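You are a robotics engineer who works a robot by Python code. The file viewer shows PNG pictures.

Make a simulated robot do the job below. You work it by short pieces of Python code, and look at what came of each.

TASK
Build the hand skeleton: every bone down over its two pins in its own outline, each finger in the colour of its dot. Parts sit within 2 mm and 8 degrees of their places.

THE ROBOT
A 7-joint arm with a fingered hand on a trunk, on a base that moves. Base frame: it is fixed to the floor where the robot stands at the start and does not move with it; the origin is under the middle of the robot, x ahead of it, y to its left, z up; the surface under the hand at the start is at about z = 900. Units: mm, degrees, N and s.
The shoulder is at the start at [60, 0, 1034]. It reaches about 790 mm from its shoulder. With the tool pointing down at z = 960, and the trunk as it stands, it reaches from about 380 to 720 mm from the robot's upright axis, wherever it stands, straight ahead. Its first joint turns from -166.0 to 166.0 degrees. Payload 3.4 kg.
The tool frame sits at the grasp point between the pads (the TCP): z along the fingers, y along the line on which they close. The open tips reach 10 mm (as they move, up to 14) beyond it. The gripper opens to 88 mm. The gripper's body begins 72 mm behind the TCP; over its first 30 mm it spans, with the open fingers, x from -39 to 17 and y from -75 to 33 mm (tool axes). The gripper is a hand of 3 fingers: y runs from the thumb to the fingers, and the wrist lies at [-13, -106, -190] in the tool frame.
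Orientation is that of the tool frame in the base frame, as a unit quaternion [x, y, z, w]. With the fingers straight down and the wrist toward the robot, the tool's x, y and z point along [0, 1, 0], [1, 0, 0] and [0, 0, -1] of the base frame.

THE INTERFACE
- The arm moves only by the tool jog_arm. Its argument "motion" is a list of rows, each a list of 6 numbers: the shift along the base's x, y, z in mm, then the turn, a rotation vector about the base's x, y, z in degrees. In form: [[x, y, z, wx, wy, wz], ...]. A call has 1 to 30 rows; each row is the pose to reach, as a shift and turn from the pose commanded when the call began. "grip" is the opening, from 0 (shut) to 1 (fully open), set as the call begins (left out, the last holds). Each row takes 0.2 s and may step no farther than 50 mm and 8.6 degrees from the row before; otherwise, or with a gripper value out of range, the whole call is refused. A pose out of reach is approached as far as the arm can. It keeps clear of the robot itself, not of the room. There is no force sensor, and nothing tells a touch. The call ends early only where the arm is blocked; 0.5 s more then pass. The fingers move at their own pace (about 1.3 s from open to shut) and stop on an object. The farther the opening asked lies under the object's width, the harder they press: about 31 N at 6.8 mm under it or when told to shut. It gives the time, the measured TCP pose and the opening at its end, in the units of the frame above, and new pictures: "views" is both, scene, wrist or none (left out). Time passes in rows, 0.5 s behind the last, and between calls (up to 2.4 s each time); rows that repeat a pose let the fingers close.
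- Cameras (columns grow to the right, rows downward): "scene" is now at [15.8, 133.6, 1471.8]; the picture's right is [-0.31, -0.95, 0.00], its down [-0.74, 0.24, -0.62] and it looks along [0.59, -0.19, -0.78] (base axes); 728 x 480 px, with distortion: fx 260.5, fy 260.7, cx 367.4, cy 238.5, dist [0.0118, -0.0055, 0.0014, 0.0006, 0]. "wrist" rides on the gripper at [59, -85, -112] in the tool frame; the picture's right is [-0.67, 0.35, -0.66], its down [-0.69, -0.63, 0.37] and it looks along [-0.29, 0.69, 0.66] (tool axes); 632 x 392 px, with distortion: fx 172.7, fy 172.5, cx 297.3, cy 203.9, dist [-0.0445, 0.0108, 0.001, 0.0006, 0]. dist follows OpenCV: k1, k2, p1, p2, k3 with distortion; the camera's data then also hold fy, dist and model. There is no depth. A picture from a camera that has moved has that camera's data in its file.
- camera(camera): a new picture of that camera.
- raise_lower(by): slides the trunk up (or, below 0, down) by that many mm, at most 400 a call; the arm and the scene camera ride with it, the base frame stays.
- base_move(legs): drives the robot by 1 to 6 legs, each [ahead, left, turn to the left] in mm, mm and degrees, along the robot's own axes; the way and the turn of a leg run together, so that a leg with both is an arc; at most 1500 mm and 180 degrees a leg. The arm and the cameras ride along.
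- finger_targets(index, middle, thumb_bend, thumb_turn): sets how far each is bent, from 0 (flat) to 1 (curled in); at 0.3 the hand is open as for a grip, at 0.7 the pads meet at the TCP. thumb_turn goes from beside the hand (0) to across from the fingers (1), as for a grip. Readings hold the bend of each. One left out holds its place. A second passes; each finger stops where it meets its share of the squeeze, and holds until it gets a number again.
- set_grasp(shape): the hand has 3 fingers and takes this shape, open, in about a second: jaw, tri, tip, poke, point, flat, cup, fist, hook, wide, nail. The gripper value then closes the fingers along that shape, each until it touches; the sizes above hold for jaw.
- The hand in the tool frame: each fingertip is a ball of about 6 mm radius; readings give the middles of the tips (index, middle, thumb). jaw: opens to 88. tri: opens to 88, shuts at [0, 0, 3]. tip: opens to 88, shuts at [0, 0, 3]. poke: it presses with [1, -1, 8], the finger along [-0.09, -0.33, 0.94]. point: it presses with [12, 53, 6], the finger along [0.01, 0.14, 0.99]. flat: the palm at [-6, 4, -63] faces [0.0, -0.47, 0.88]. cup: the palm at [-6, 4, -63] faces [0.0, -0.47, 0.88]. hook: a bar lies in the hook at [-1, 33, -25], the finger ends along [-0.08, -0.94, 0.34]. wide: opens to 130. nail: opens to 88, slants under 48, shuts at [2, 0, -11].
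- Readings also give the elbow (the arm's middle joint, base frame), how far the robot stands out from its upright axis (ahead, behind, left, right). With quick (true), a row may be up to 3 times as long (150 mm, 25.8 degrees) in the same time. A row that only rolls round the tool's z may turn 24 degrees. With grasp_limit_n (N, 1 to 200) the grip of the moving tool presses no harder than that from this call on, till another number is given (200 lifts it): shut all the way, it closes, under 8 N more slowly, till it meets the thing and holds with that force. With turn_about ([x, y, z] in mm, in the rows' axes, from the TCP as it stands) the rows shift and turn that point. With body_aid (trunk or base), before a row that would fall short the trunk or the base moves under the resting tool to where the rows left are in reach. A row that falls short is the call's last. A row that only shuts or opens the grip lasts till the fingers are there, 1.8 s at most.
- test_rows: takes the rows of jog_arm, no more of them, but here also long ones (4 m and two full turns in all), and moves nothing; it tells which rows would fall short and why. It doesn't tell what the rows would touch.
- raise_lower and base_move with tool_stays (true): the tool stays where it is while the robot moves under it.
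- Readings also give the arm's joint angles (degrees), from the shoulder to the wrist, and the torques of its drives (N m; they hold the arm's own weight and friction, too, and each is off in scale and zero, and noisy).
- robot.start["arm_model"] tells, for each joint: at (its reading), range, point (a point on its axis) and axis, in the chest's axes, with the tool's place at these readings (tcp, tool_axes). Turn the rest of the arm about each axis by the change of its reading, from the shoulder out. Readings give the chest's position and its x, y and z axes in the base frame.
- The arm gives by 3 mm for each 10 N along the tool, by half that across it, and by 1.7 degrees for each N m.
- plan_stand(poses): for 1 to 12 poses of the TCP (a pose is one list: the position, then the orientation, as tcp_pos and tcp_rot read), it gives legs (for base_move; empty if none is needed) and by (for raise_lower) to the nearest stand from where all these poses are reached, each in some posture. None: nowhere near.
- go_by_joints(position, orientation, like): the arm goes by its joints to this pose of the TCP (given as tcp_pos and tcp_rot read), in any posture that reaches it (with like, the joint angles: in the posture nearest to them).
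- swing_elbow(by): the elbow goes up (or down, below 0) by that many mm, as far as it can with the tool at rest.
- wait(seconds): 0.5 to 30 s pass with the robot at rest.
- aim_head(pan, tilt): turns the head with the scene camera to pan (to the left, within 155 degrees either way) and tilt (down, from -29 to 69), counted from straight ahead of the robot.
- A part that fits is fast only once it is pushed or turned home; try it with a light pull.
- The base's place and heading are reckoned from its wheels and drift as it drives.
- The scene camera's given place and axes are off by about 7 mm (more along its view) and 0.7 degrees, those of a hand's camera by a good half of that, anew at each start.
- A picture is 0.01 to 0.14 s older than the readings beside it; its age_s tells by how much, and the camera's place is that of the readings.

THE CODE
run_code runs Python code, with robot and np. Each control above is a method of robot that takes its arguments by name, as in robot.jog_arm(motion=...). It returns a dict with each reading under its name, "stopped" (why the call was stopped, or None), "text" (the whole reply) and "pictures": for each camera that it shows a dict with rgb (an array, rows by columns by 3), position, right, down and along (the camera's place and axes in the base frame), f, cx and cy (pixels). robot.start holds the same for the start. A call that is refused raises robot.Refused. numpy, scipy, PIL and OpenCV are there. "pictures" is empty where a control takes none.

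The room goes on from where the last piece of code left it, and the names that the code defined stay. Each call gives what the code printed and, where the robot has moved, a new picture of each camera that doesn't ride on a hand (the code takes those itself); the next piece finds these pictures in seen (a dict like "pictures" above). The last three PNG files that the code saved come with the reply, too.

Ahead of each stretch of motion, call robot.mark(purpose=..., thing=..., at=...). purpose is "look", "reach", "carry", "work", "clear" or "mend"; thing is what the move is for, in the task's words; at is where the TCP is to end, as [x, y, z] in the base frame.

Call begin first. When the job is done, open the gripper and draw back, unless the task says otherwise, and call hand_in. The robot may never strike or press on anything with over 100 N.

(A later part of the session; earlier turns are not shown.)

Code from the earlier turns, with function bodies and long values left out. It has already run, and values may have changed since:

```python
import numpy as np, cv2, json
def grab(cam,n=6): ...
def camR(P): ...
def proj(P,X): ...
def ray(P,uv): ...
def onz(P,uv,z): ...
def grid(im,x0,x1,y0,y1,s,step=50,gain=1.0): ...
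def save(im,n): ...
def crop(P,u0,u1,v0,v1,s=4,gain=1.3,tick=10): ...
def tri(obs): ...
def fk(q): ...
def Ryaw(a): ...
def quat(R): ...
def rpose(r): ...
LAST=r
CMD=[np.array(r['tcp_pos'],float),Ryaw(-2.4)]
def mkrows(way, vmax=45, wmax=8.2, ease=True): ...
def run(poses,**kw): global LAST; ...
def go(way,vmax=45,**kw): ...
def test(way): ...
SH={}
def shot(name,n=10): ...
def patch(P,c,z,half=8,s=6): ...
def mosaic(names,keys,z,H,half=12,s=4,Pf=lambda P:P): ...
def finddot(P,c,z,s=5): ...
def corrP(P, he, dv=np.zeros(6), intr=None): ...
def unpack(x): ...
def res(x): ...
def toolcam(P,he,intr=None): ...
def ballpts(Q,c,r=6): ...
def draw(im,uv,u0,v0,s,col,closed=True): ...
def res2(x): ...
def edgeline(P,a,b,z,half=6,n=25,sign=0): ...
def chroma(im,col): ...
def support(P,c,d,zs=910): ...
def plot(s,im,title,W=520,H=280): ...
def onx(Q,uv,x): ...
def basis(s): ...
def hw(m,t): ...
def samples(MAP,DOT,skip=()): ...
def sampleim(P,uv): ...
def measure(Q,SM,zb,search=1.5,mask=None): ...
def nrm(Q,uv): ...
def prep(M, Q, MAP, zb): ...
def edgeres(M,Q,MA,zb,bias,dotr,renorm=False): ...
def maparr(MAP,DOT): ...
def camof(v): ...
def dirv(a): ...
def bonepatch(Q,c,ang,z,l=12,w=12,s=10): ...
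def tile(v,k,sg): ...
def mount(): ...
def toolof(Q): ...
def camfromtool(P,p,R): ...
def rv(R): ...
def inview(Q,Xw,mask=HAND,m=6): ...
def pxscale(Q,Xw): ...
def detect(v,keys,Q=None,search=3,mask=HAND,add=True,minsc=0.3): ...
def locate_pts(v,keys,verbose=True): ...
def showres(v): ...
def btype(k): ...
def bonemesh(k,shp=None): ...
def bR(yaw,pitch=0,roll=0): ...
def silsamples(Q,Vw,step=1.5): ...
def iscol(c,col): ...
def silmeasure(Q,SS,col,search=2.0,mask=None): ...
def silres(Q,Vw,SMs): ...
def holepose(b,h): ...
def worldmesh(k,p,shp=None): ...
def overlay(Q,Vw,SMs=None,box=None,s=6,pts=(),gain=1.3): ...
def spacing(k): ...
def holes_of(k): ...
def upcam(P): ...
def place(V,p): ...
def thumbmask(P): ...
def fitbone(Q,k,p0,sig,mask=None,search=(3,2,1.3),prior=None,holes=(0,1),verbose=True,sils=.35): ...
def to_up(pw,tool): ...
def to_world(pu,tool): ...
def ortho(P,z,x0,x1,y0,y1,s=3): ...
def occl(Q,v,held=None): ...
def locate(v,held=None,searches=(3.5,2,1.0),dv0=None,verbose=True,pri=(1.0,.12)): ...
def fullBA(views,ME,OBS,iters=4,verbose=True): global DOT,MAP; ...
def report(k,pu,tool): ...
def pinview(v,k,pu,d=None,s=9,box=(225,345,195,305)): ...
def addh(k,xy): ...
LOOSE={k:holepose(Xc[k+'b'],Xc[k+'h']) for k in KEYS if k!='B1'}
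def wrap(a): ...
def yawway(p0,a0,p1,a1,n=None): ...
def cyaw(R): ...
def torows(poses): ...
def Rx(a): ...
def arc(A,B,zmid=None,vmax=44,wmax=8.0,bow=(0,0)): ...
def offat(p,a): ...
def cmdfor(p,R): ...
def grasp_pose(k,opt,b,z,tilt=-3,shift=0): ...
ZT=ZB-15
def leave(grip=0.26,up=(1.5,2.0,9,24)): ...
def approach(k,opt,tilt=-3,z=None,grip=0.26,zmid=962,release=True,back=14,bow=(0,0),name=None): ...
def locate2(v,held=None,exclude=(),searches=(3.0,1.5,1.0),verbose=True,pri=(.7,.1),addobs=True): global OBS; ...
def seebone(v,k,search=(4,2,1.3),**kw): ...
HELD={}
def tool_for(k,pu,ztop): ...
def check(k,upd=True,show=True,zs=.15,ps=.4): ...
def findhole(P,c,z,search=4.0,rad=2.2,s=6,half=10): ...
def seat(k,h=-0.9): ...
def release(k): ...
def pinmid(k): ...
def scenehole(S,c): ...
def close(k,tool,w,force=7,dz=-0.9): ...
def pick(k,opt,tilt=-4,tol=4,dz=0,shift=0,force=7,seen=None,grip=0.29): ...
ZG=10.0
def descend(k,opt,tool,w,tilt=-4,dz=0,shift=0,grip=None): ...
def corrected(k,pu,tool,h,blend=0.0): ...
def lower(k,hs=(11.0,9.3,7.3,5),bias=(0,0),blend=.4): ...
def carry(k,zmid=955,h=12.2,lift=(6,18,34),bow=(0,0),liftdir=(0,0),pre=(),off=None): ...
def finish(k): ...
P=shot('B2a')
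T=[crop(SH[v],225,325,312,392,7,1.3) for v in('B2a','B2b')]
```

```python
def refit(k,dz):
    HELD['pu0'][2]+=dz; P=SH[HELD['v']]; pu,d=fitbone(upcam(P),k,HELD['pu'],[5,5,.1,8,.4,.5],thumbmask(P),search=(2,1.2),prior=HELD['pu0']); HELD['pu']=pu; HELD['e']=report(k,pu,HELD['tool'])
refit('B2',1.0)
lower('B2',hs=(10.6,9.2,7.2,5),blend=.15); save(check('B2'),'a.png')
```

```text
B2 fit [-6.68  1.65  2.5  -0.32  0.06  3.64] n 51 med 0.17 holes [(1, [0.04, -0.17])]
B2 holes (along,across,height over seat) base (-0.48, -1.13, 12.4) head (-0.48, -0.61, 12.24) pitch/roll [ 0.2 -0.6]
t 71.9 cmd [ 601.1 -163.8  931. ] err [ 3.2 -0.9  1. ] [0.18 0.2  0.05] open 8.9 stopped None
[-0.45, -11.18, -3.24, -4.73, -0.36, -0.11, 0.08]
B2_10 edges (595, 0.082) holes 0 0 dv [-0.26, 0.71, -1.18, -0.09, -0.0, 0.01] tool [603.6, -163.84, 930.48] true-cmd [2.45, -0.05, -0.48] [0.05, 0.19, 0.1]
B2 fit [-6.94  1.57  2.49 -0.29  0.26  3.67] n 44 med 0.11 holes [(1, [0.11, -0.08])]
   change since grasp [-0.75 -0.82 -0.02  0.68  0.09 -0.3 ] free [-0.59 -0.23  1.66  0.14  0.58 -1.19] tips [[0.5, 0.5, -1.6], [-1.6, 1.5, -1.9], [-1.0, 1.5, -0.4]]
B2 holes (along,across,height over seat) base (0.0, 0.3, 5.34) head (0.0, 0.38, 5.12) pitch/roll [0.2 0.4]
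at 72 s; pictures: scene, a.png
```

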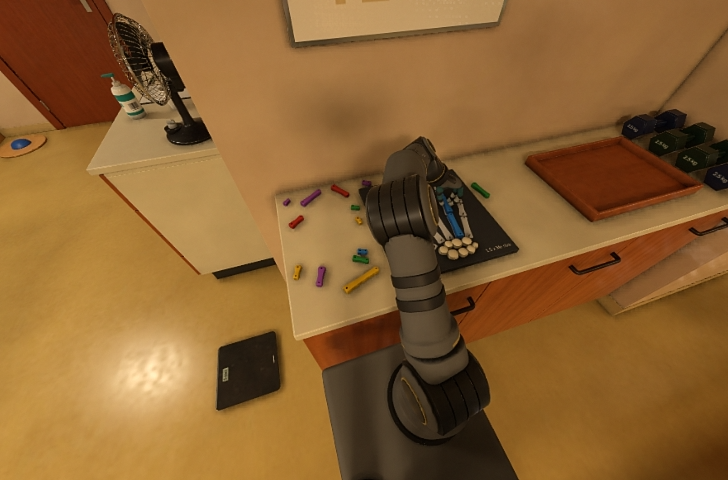

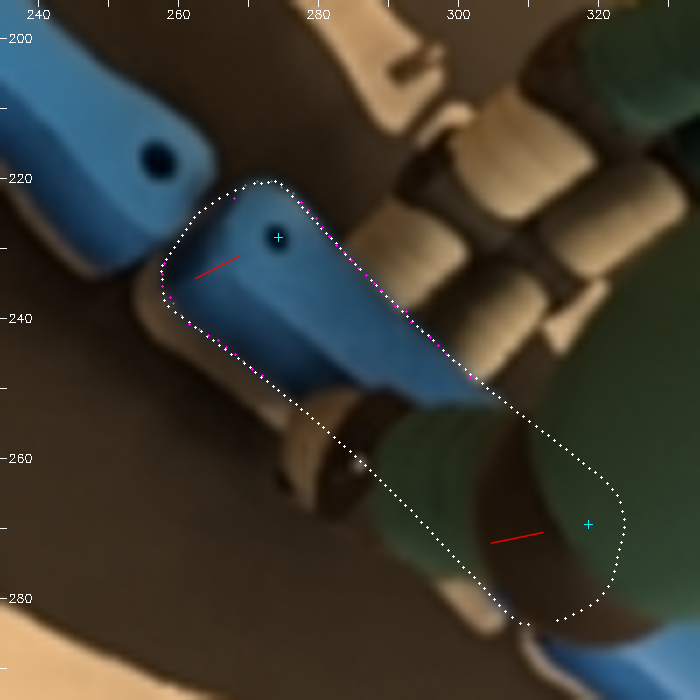

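```python
def seat(k,h=-0.5):
    e=HELD['e']; dz=h-e[:,2].mean(); c0=CMD[0].copy()
    r=run([(c0+[0,0,dz*.55],CMD[1]),(c0+[0,0,dz],CMD[1])]); print(r['joint torques'])
    return check(k,upd=False)
def finish(k,hmax=1.6):
    assert HELD['e'][:,2].max()<6.5
    a=seat(k); save(a,'a.png'); assert HELD['e'][:,2].max()<hmax
    b=release(k); save(np.hstack([a,b]),'a.png')
def pick(k,opt,tilt=-4,tol=4,dz=0,shift=0,force=7,seen=None,grip=0.29):
    tool,w,d=seen or seebone(k+'a',k,search=(5,3,1.5,1.3))
    a=overlay(camof(k+'a'),place(bonemesh(k),w),d,(235,335,195,295),5,place(holes_of(k),w)); save(a,'a.png')
    assert len(d)>20 and np.linalg.norm(w[:2]-LOOSE[k][:2])<tol,'not where expected'
    r=descend(k,opt,tool,w,tilt,dz,shift,grip); print(r['fingertips'],r['joint torques'])
    shot(k+'b'); tool,w2,d=seebone(k+'b',k); u=to_up(w2,tool); print('   in hand before closing',u.round(2))
    b=overlay(camof(k+'b'),place(bonemesh(k),w2),d,(235,335,195,295),5,place(holes_of(k),w2)); save(np.hstack([a,b]),'a.png')
    assert len(d)>15 and np.linalg.norm(w2[:2]-w[:2])<2,'moved'
    e=ZT+ZG+dz-tool[0][2]
    c=close(k,tool,w2,force,dz=float(np.clip(e*1.3,-2,0)) if e<-.4 else 0.0); save(np.hstack([a,b,cv2.resize(c,(500,500),interpolation=cv2.INTER_AREA)]),'a.png')
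ZG=10.3
finish('B2',2.2)
approach('P2','R',tilt=-4,release=False,grip=0.36,zmid=962)
P=shot('P2a'); save(crop(P,0,632,0,392,2,1.2,20),'b.png')
```

```text
t 72.6 cmd [ 601.1 -163.8  925.2] err [2.3 0.7 1. ] [0.06 0.22 0.05] open 9.0 stopped None
[-0.28, -9.15, -2.5, -3.61, -0.03, 0.02, 0.03]
B2_11 edges (595, 0.08) holes 0 0 dv [0.48, 1.14, 0.23, -0.06, 0.09, 0.06] tool [603.47, -163.41, 926.55] true-cmd [2.32, 0.38, 1.33] [0.02, 0.17, 0.11]
B2 fit [-6.82  1.38  2.48 -0.47  0.28  3.46] n 40 med 0.17 holes [(1, [0.16, -0.14])]
   change since grasp [-0.63 -1.01 -0.03  0.5   0.1  -0.5 ] free [-0.74 -0.84  0.9  -0.14  0.7  -2.27] tips [[0.5, 0.5, -1.6], [-1.6, 1.5, -1.9], [-1.0, 1.5, -0.4]]
B2 holes (along,across,height over seat) base (-0.09, 0.58, 1.4) head (-0.09, 0.51, 1.2) pitch/roll [0.2 0.2]
t 73.8 cmd [ 601.1 -163.8  949.2] err [ 1.4  0.7 -0.8] [0.18 0.21 0.17] open 22.2 stopped None
B2r edges (626, 0.075) holes 0 0 dv [0.27, 0.79, 0.78, 0.02, 0.06, -0.0] tool [602.89, -163.14, 948.74] true-cmd [1.74, 0.66, -0.48] [0.05, 0.15, 0.14]
placed B2 offset [-0.56 -0.43  0.64] 49
t 77.6 cmd [503.4 263.  943.4] err [ 2.2 -0.7  2.6] [-0.21 -0.09 -0.04] open 27.7 stopped None
at 78 s; pictures: scene, a.png, b.png
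```

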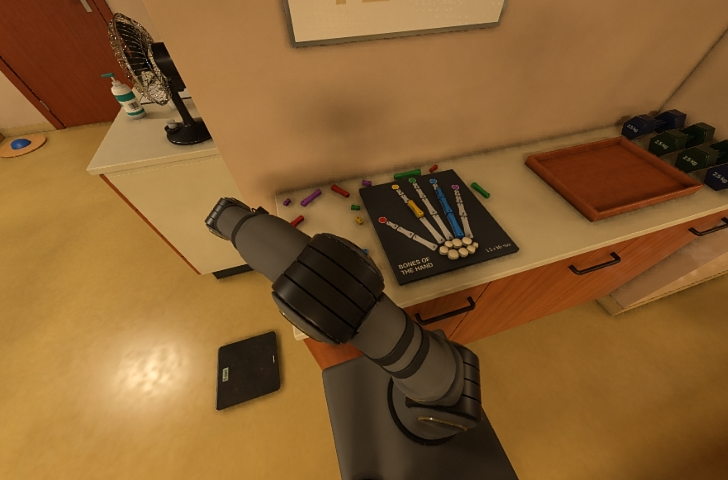

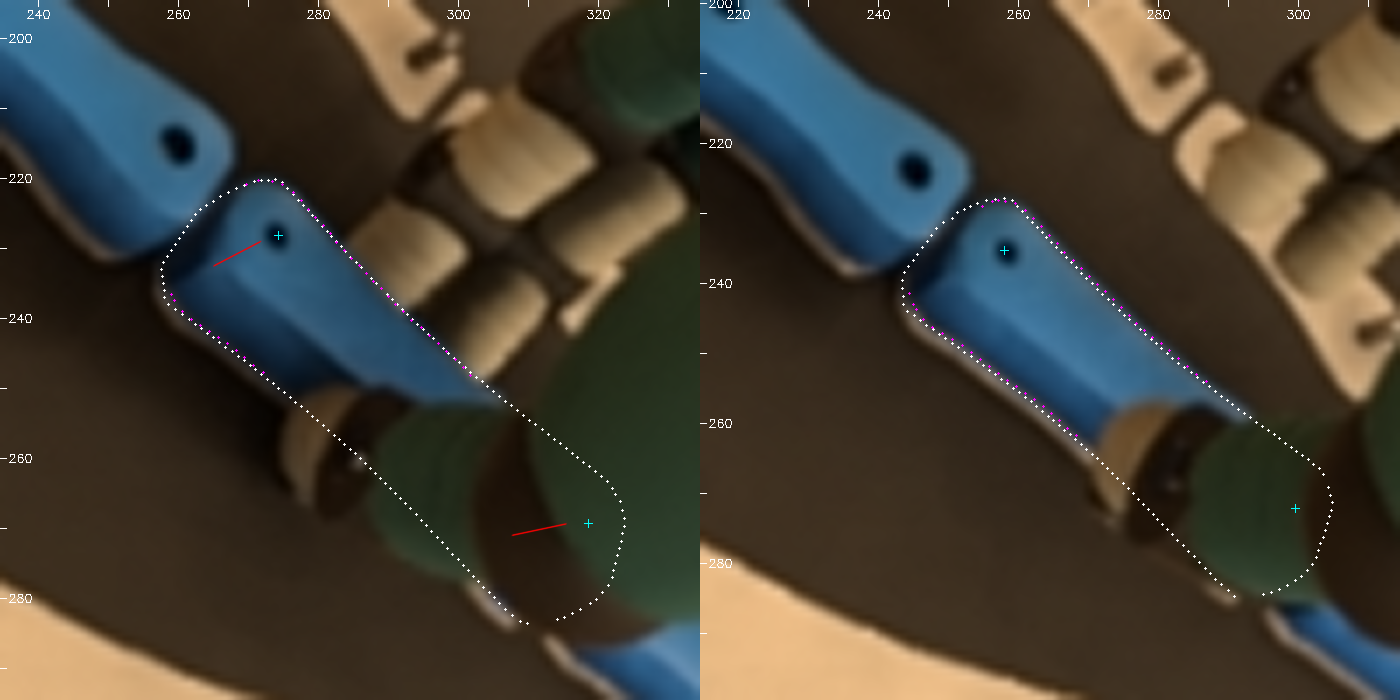

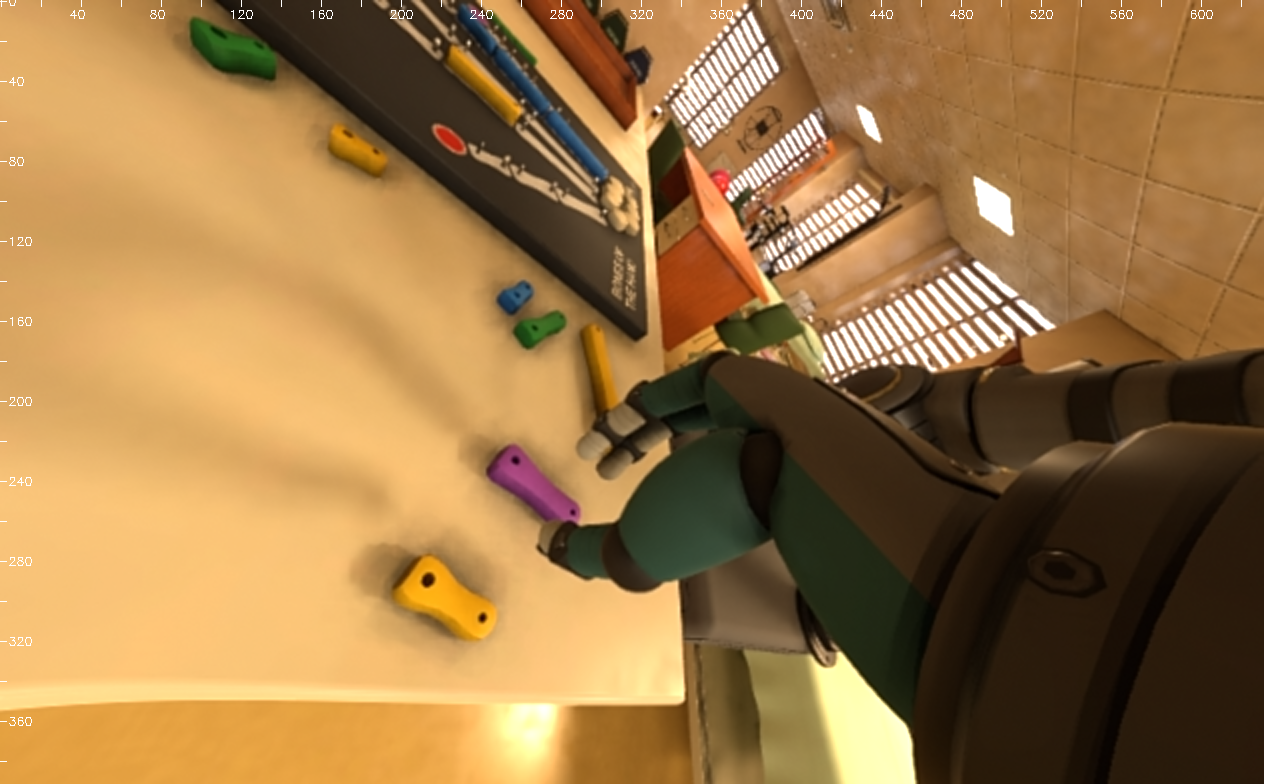

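```python
pick('P2','R'); assert HELD['tiph'].max()<8.9
carry('P2'); save(check('P2'),'b.png'); print(LAST['elbow'],LAST['joint angles'],LAST['trunk travel left (down, up)'])
```

```text
P2a edges (85, 0.045) holes 3 4.2 dv [-0.47, 0.45, -0.45, -0.07, 0.07, 0.02] tool [505.28, 262.31, 945.86] true-cmd [1.92, -0.64, 2.46] [-0.42, -0.1, 0.07]
P2 fit [501.39 251.32 912.64 156.77   0.    -0.  ] n 60 med 0.14 holes [(0, [-0.1, 0.01])]
   moved [-0.01  0.14 -0.6 ]
t 78.9 cmd [497.9 251.3 911. ] err [2.3 0.5 0.5] [0.14 0.26 0.19] open 25.2 stopped None
[[4.1, 17.9, 4.4], [-9.7, 18.3, 3.3], [0.1, -19.1, 3.1]] [0.27, -8.68, -1.62, -3.75, -0.04, 0.08, 0.01]
P2b edges (60, 0.039) holes 2 0.7 dv [0.3, 0.94, -0.3, -0.03, 0.14, 0.07] tool [499.88, 251.23, 911.1] true-cmd [2.0, -0.05, 0.09] [-0.07, 0.24, 0.27]
P2 fit [501.29 251.17 912.65 156.94   0.     0.  ] n 53 med 0.19 holes [(0, [-0.04, -0.01])]
   moved [-0.1  -0.14  0.16]
   in hand before closing [  1.31   0.39   1.59 179.94   0.45  -3.81]
t 80.4 cmd [497.9 251.3 911. ] err [2.3 0.6 0.5] [0.12 0.14 0.19] open 7.3 stopped None
[[5.7, 7.8, 3.9], [-9.3, 10.1, 3.0], [-0.8, -14.4, 3.0]] [0.04, -8.79, -1.96, -3.66, -0.15, 0.31, 0.0]
P2c edges (60, 0.042) holes 1 0.3 dv [0.34, 0.92, -0.14, 0.01, 0.08, 0.06] tool [500.04, 251.42, 911.08] true-cmd [2.16, 0.14, 0.07] [0.06, 0.13, 0.28]
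P2 fit [  1.35   2.21   1.62 183.65   0.41  -3.64] n 52 med 0.27 holes [(0, [-0.07, -0.0])]
P2 fit [  2.15   3.85   3.96 183.5    0.67  -3.03] n 52 med 0.12 holes [(0, [0.01, 0.01])]
   tip heights over the counter [6.9 8.1 6.4]
t 87.7 cmd [ 570.8 -199.4  938.3] err [ 2.3 -0.8  0.3] [-0.    0.14 -0.25] open 8.3 stopped None
[[5.7, 7.8, 3.9], [-9.3, 10.1, 3.0], [1.0, -13.6, 3.6]] [0.23, 12.64, 3.53, -1.73, 0.57, 0.0, 0.08]
P2_12 edges (559, 0.051) holes 0 0 dv [0.65, 0.71, -0.29, 0.09, -0.04, -0.01] tool [573.09, -199.44, 938.03] true-cmd [2.29, -0.0, -0.24] [0.18, 0.1, -0.16]
P2 fit [  1.67   1.72   1.68 182.95   0.67  -3.81] n 42 med 0.26 holes [(0, [-0.17, 0.08])]
   change since grasp [ 0.31 -0.49  0.06 -0.7   0.26 -0.17] free [ 0.39 -0.3   0.56 -0.77 -0.11 -1.14] tips [[0.0, 0.0, 0.0], [0.0, 0.0, 0.0], [1.8, 0.8, 0.6]]
P2 holes (along,across,height over seat) base (-0.24, 1.11, 12.15) head (-0.25, 0.47, 11.77) pitch/roll [0.5 0. ]
[300.0, -106.5, 1086.5] [-112.8, -76.3, -102.7, 34.6, -31.2, 99.7, -94.7] [-507.0, 83.0]
at 88 s; pictures: scene, a.png, b.png
```

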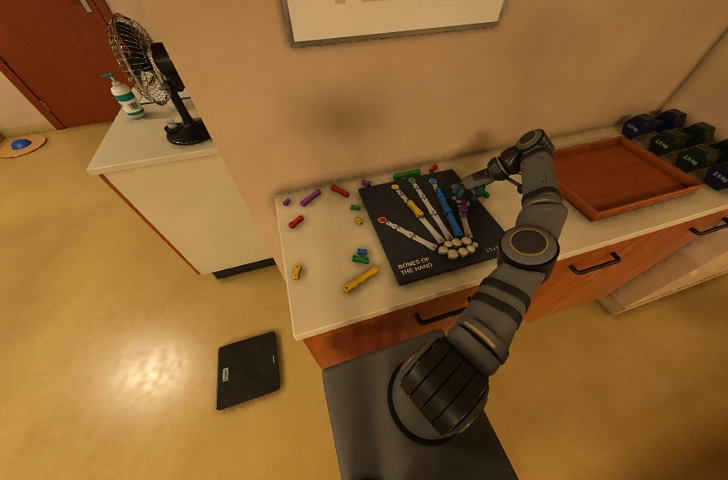

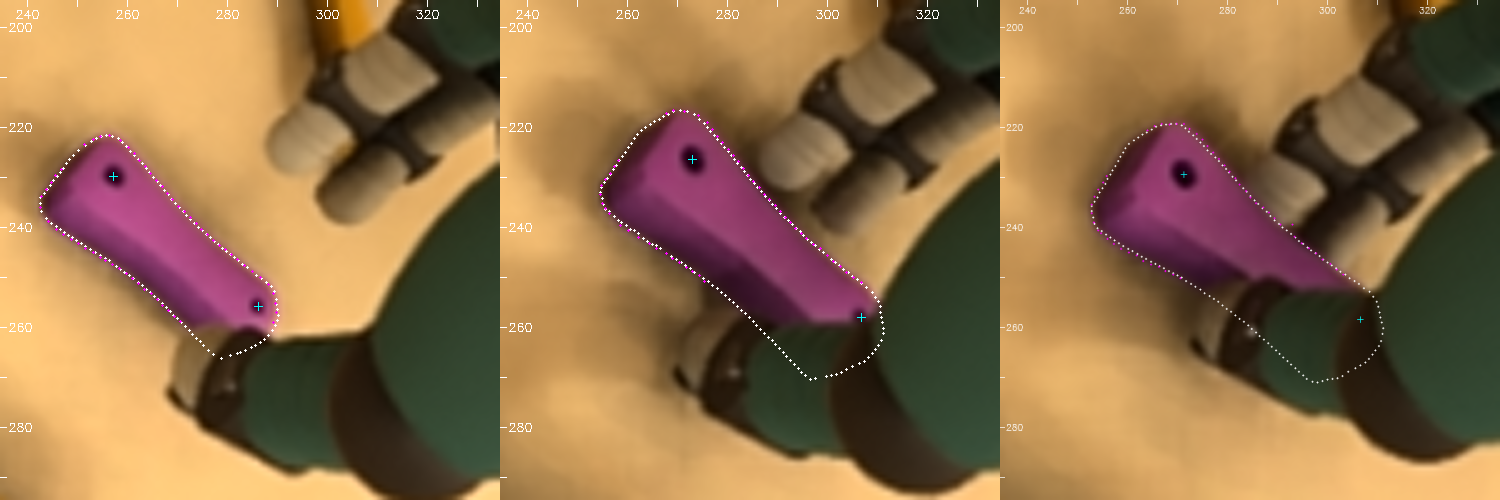

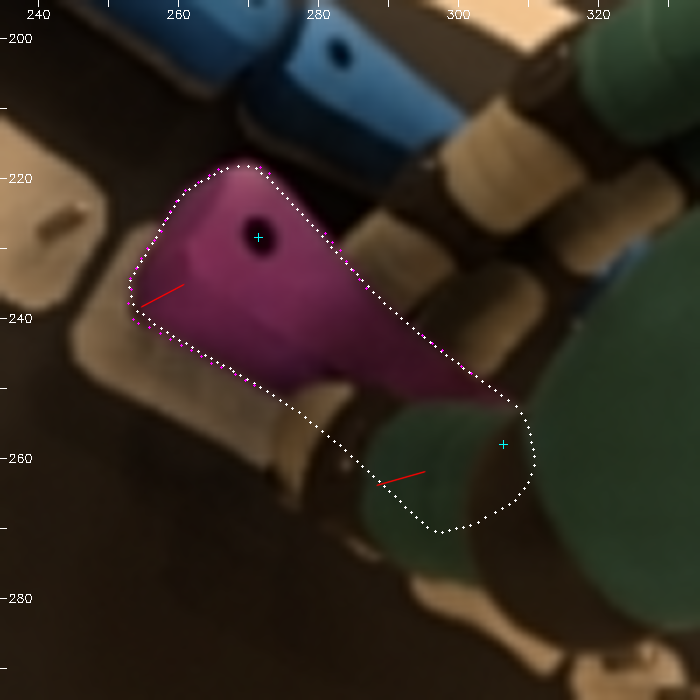

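```python
lower('P2',hs=(10.6,9.2,7.2,5),blend=.15); save(check('P2'),'a.png')
```

```text
t 88.9 cmd [ 570.8 -200.2  931.3] err [3.  1.4 0.2] [ 0.2   0.13 -0.11] open 7.0 stopped None
[0.58, 11.67, 2.9, -1.81, 0.29, 0.14, 0.02]
P2_13 edges (514, 0.049) holes 0 0 dv [0.0, -0.11, -0.66, 0.0, -0.1, 0.03] tool [573.07, -199.75, 930.93] true-cmd [2.31, 0.45, -0.35] [0.24, 0.09, -0.03]
P2 fit [  1.34   1.75   1.64 184.59   0.57  -3.56] n 30 med 0.18 holes [(0, [-0.03, -0.03])]
   change since grasp [-0.01 -0.46  0.02  0.93  0.16  0.08] free [-0.43 -1.2  -1.17  0.82  0.09  0.57] tips [[0.2, 0.2, 0.8], [0.0, 0.0, 0.0], [0.1, 0.6, 0.3]]
P2 holes (along,across,height over seat) base (0.19, -0.21, 4.73) head (0.17, 1.03, 4.87) pitch/roll [-0.2  0.3]
at 89 s; pictures: scene, a.png
```

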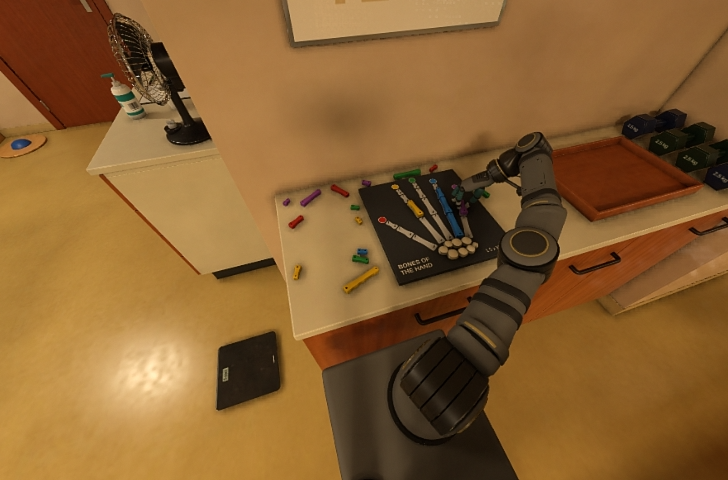

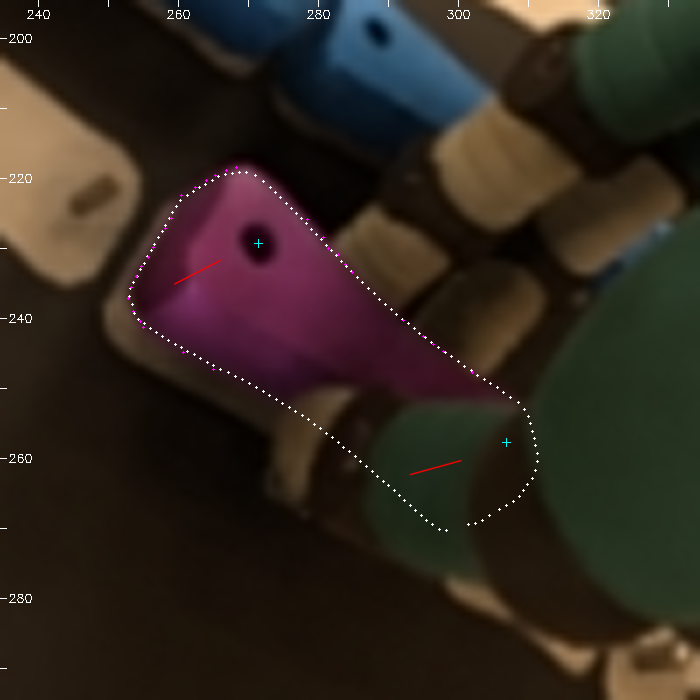

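```python
finish('P2',2.0)
approach('Y3','L',tilt=-4,release=False,grip=0.36,zmid=965)
P=shot('Y3a'); save(crop(P,0,632,0,392,2,1.2,20),'b.png'); print(LAST['elbow'],LAST['joint angles'])
```

```text
t 89.8 cmd [ 570.8 -200.2  926. ] err [1.4 0.4 1. ] [-0.02  0.18 -0.22] open 6.7 stopped None
[0.43, 10.35, 1.54, -1.6, -0.13, 0.21, -0.06]
P2_14 edges (493, 0.05) holes 0 0 dv [0.49, 0.11, 0.35, 0.07, -0.04, -0.05] tool [572.81, -199.9, 926.81] true-cmd [2.05, 0.29, 0.83] [0.15, 0.16, -0.15]
P2 fit [  1.12   1.44   1.63 184.08   0.6   -3.41] n 24 med 0.27 holes [(0, [-0.0, -0.12])]
   change since grasp [-0.23 -0.77  0.01  0.43  0.2   0.23] free [-0.84 -1.96 -2.13  0.7   1.17  1.94] tips [[0.2, 0.2, 0.8], [0.4, -0.2, 0.9], [0.2, 1.5, -0.1]]
P2 holes (along,across,height over seat) base (0.24, 0.08, 0.65) head (0.24, 0.88, 0.73) pitch/roll [-0.1  0.3]
t 91.2 cmd [ 570.8 -200.2  950. ] err [ 1.3 -0.1 -0.7] [ 0.09  0.16 -0.22] open 24.0 stopped None
P2r edges (540, 0.049) holes 0 0 dv [0.38, 0.6, -0.65, 0.05, -0.01, 0.05] tool [572.48, -199.37, 949.32] true-cmd [1.72, 0.83, -0.66] [0.25, 0.07, -0.05]
placed P2 offset [0.29 0.18 0.42] 39
t 94.3 cmd [523.6 292.8 943.2] err [ 1.5 -0.6  0.2] [-0.27 -0.18  0.17] open 29.3 stopped None
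[274.9, -16.3, 1237.0] [-114.4, -38.9, -89.0, 124.2, -12.8, 29.8, -45.9]
at 94 s; pictures: scene, a.png, b.png
```

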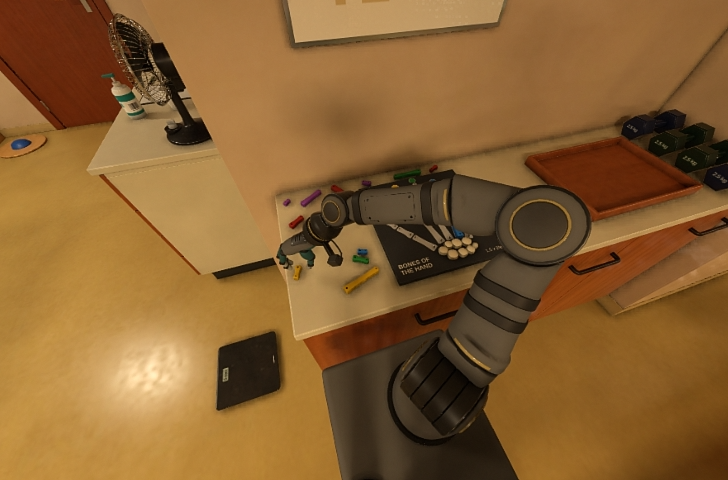

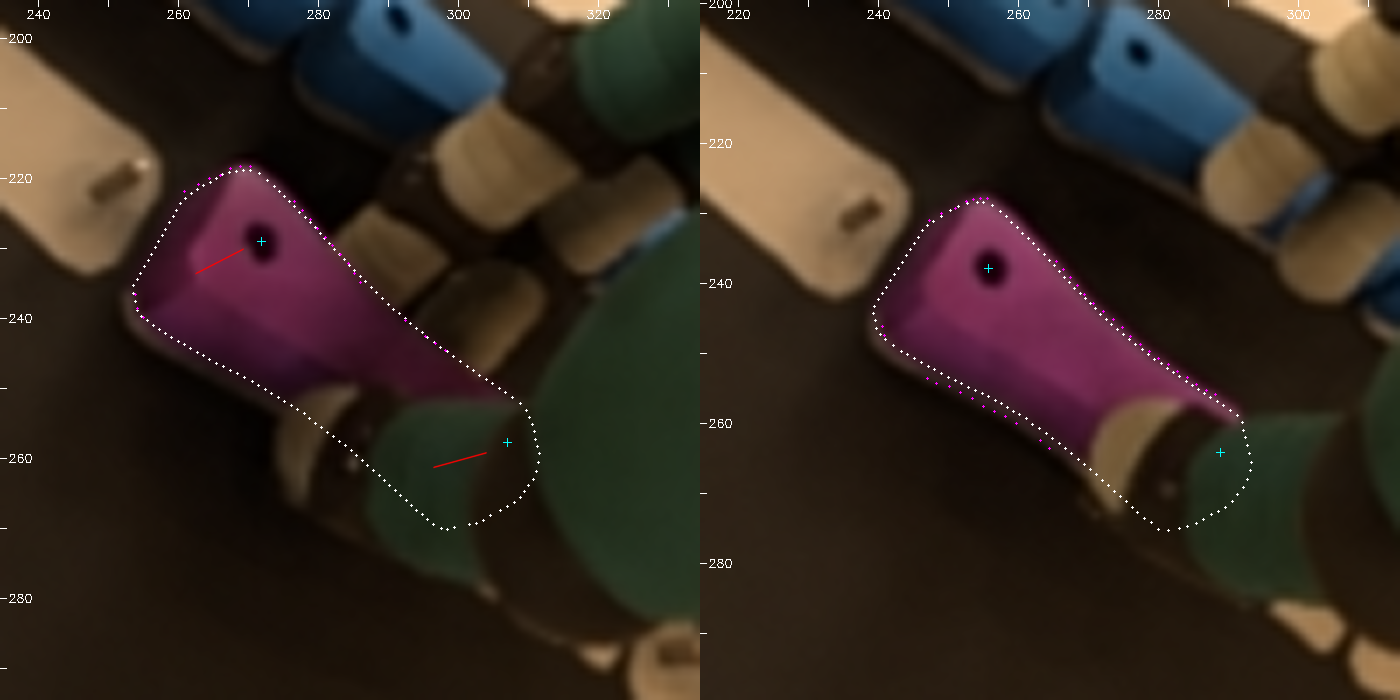

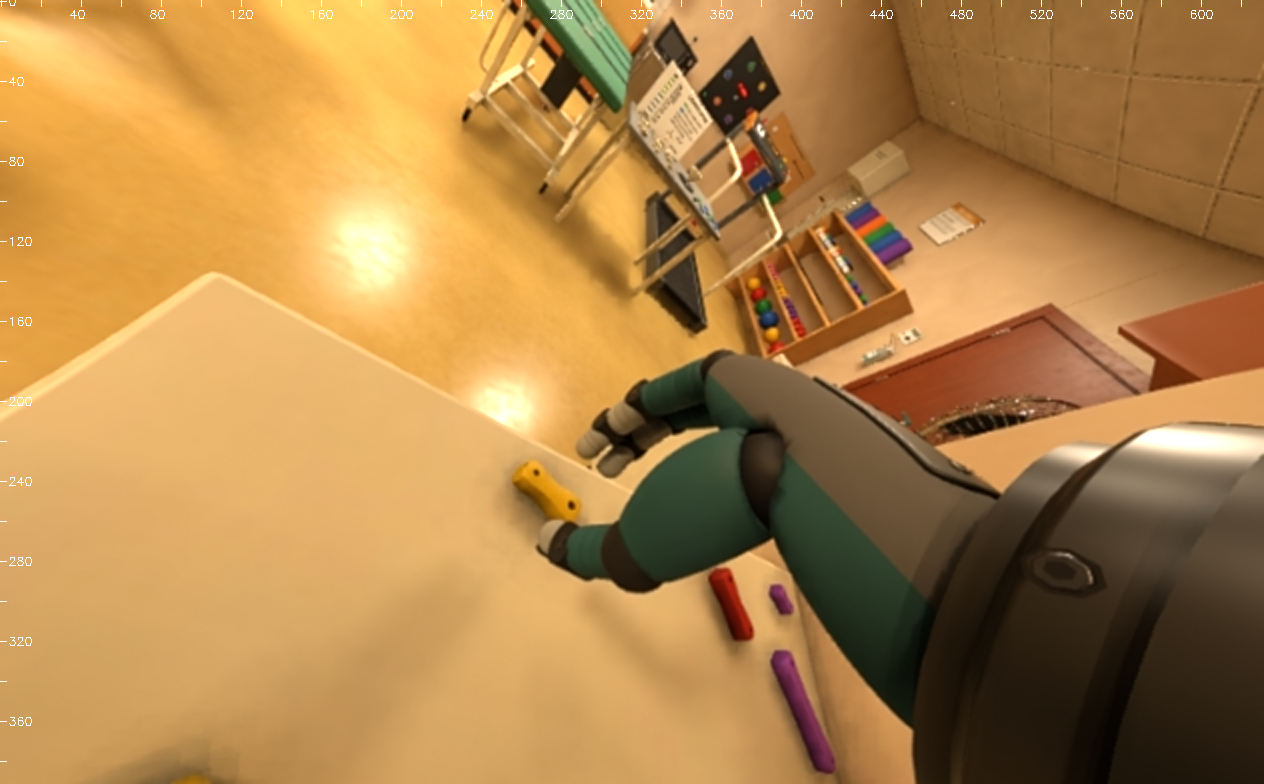

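```python
pick('Y3','L'); assert HELD['tiph'].max()<8.9
carry('Y3'); save(check('Y3'),'b.png'); print(LAST['elbow'],LAST['joint angles'])
```

```text
Y3a edges 0 holes 0 0 dv [0.0, 0.0, 0.0, 0.0, 0.0, 0.0] tool [524.7, 291.79, 944.31] true-cmd [1.09, -1.04, 1.11] [-0.24, -0.16, 0.09]
Y3 fit [533.14 302.96 912.14 157.67   0.    -0.  ] n 44 med 0.16 holes [(0, [0.04, 0.01]), (1, [0.01, -0.03])]
   moved [-0.47 -0.5  -1.35]
t 95.9 cmd [528.1 306.  911.2] err [ 1.1 -0.3  0.4] [ 0.1  -0.02  0.28] open 25.6 stopped None
[[5.1, 19.0, 2.7], [-9.2, 19.4, 3.0], [0.2, -19.4, 2.1]] [0.31, 3.5, 3.44, -3.76, 0.19, -0.29, -0.02]
Y3b edges 0 holes 0 0 dv [0.0, 0.0, 0.0, 0.0, 0.0, 0.0] tool [528.69, 306.41, 911.4] true-cmd [0.59, 0.45, 0.19] [0.2, -0.12, 0.16]
Y3 fit [533.36 303.37 912.14 157.38  -0.    -0.  ] n 36 med 0.21 holes [(1, [0.01, -0.06])]
   moved [ 0.22  0.41 -0.29]
   in hand before closing [-5.47  0.98  0.84 -0.35  0.22  4.39]
t 97.7 cmd [528.1 306.  911.2] err [0.8 0.1 0.6] [ 0.1  -0.02  0.28] open 8.0 stopped None
[[4.5, 9.9, 4.8], [-9.5, 10.1, 2.8], [0.5, -12.7, 2.5]] [-0.35, 3.63, 3.03, -3.75, 0.16, -0.25, 0.02]
Y3c edges 0 holes 0 0 dv [0.0, 0.0, 0.0, 0.0, 0.0, 0.0] tool [528.46, 306.87, 911.61] true-cmd [0.36, 0.91, 0.4] [0.21, -0.12, 0.15]
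Y3 fit [-5.19  0.69  0.66 -0.31  0.23  4.4 ] n 25 med 0.15 holes [(1, [0.0, -0.02])]
Y3 fit [-5.12  0.83  0.8  -0.41  0.19  3.89] n 25 med 0.13 holes [(1, [0.0, -0.01])]
   tip heights over the counter [6.9 8.8 7.4]
t 103.4 cmd [675.4 -64.  938.7] err [2.7 0.2 0.9] [-0.16 -0.03  0.09] open 8.2 stopped None
[[4.5, 8.4, 3.1], [-9.5, 10.1, 2.8], [0.5, -12.7, 2.5]] [-0.35, -10.54, -3.82, -4.46, -0.28, -0.22, 0.06]
Y3_15 edges (403, 0.047) holes 1 0.8 dv [-0.21, 1.07, -0.64, -0.06, 0.09, -0.07] tool [677.47, -62.66, 938.12] true-cmd [2.06, 1.34, -0.54] [-0.32, -0.13, 0.16]
Y3 fit [-5.02  0.97  0.66  0.13  0.19  4.43] n 20 med 0.21 holes [(1, [-0.03, 0.0])]
   change since grasp [ 0.18  0.28  0.    0.44 -0.03  0.03] free [ 0.38  0.49  0.41  0.79 -0.19  1.05] tips [[0.0, -1.5, -1.7], [0.0, 0.0, 0.0], [0.0, 0.0, 0.0]]
Y3 holes (along,across,height over seat) base (0.25, 1.77, 11.51) head (0.25, 1.98, 11.56) pitch/roll [-0.1 -0.1]
[375.7, 183.0, 1201.7] [-26.6, 45.9, -49.6, 80.4, -7.6, 51.9, 77.1]
at 103 s; pictures: scene, a.png, b.png
```

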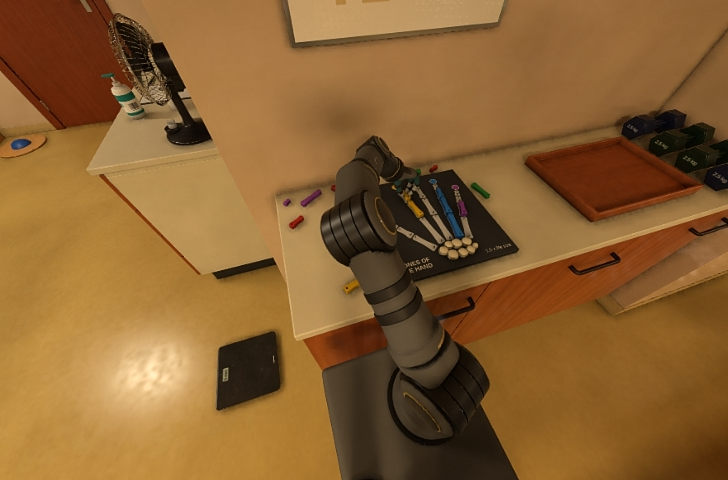

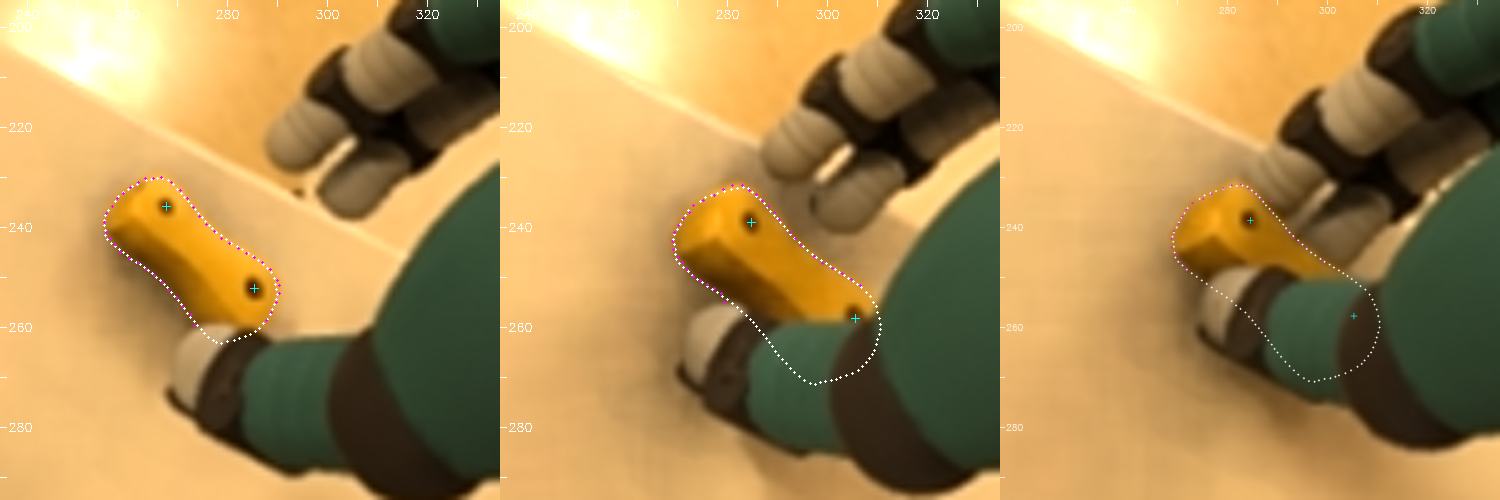

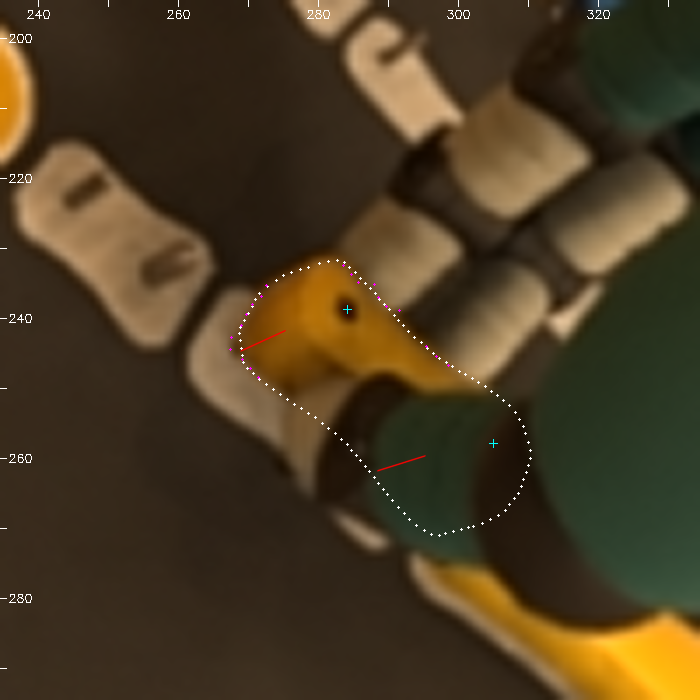

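```python
lower('Y3',hs=(11.0,10.4,9.0,7.2,5),blend=.25); save(check('Y3'),'a.png')
```

```text
t 105.2 cmd [675.3 -65.5 932. ] err [1.1 0.7 0.1] [-0.16  0.19  0.1 ] open 8.2 stopped None
[0.37, -10.6, -3.97, -4.07, -0.33, -0.05, -0.01]
Y3_16 edges (384, 0.048) holes 1 1.2 dv [0.37, 0.71, -1.05, -0.14, 0.03, 0.07] tool [677.33, -64.9, 931.41] true-cmd [2.0, 0.64, -0.54] [-0.29, 0.23, 0.07]
Y3 fit [-5.01  1.06  0.66 -1.23  0.2   4.39] n 20 med 0.28 holes [(1, [-0.01, -0.01])]
   change since grasp [ 0.19  0.37  0.   -0.92 -0.03 -0.02] free [ 0.19  0.33 -0.05 -0.78 -0.27  0.19] tips [[0.0, -1.5, -1.7], [0.0, 0.0, 0.0], [0.0, 0.0, 0.0]]
Y3 holes (along,across,height over seat) base (-0.09, 0.13, 4.92) head (-0.1, -0.53, 4.81) pitch/roll [0.3 0. ]
at 105 s; pictures: scene, a.png
```

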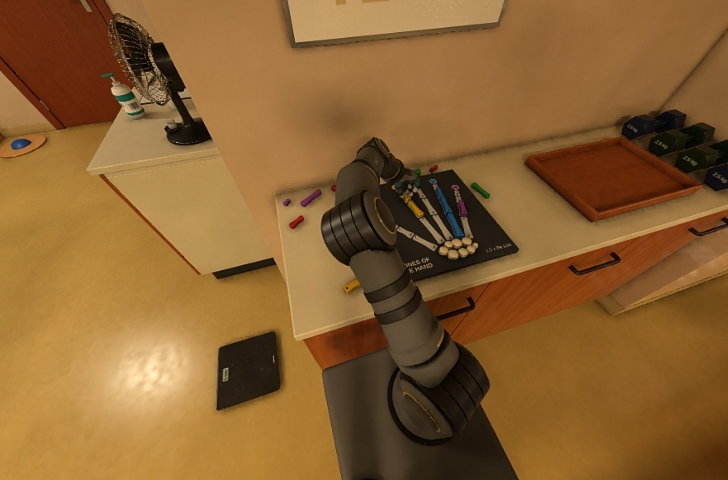

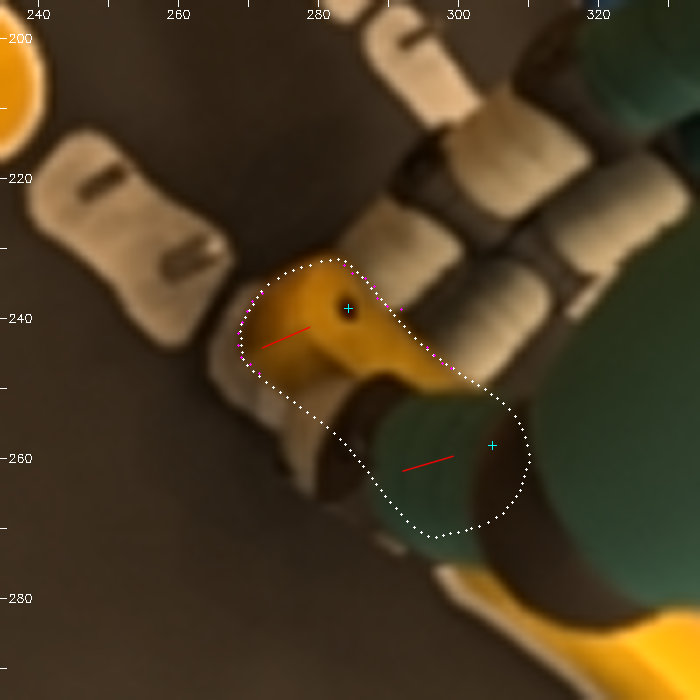

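```python
finish('Y3',2.0)
ims=[]
for v in('s2','s3','B3a','Y2a','Y3r'):
    B=(770,870,-280,330); ims.append(grid(ortho(camof(v),ZT,*B,s=2.6),*B,2.6,step=20,gain=1.3))
save(np.vstack(ims),'b.png')
```

```text
t 106.1 cmd [675.3 -65.5 926.6] err [ 3.  -0.2  2.2] [-0.16  0.19  0.1 ] open 8.9 stopped None
[0.58, -9.51, -3.94, -3.17, -0.31, 0.11, -0.01]
Y3_17 edges (349, 0.051) holes 1 16.6 dv [-0.81, 1.76, -1.04, -0.02, 0.07, -0.04] tool [677.21, -65.02, 927.81] true-cmd [1.88, 0.52, 1.22] [-0.25, 0.15, 0.11]
Y3 fit [-5.    0.93  0.66 -0.45  0.22  4.47] n 15 med 0.18 holes [(1, [-0.02, 0.02])]
   change since grasp [ 0.2   0.24  0.   -0.14 -0.01  0.07] free [ 0.17  0.1  -0.03  0.22  0.09  1.42] tips [[0.0, -1.5, -1.7], [0.9, -0.6, 0.4], [0.0, 0.0, 0.0]]
Y3 holes (along,across,height over seat) base (-0.22, -0.3, 1.32) head (-0.22, -0.58, 1.21) pitch/roll [0.2 0.1]
t 107.4 cmd [675.3 -65.5 950.6] err [ 1.7  0.3 -0.2] [-0.16  0.19  0.1 ] open 22.9 stopped None
Y3r edges (394, 0.044) holes 1 0.4 dv [-0.72, 0.46, -1.14, -0.04, 0.1, 0.03] tool [676.19, -65.11, 949.69] true-cmd [0.86, 0.43, -0.9] [-0.26, 0.24, 0.04]
placed Y3 offset [-0.32 -0.98  0.12] 16
at 107 s; pictures: scene, a.png, b.png
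```

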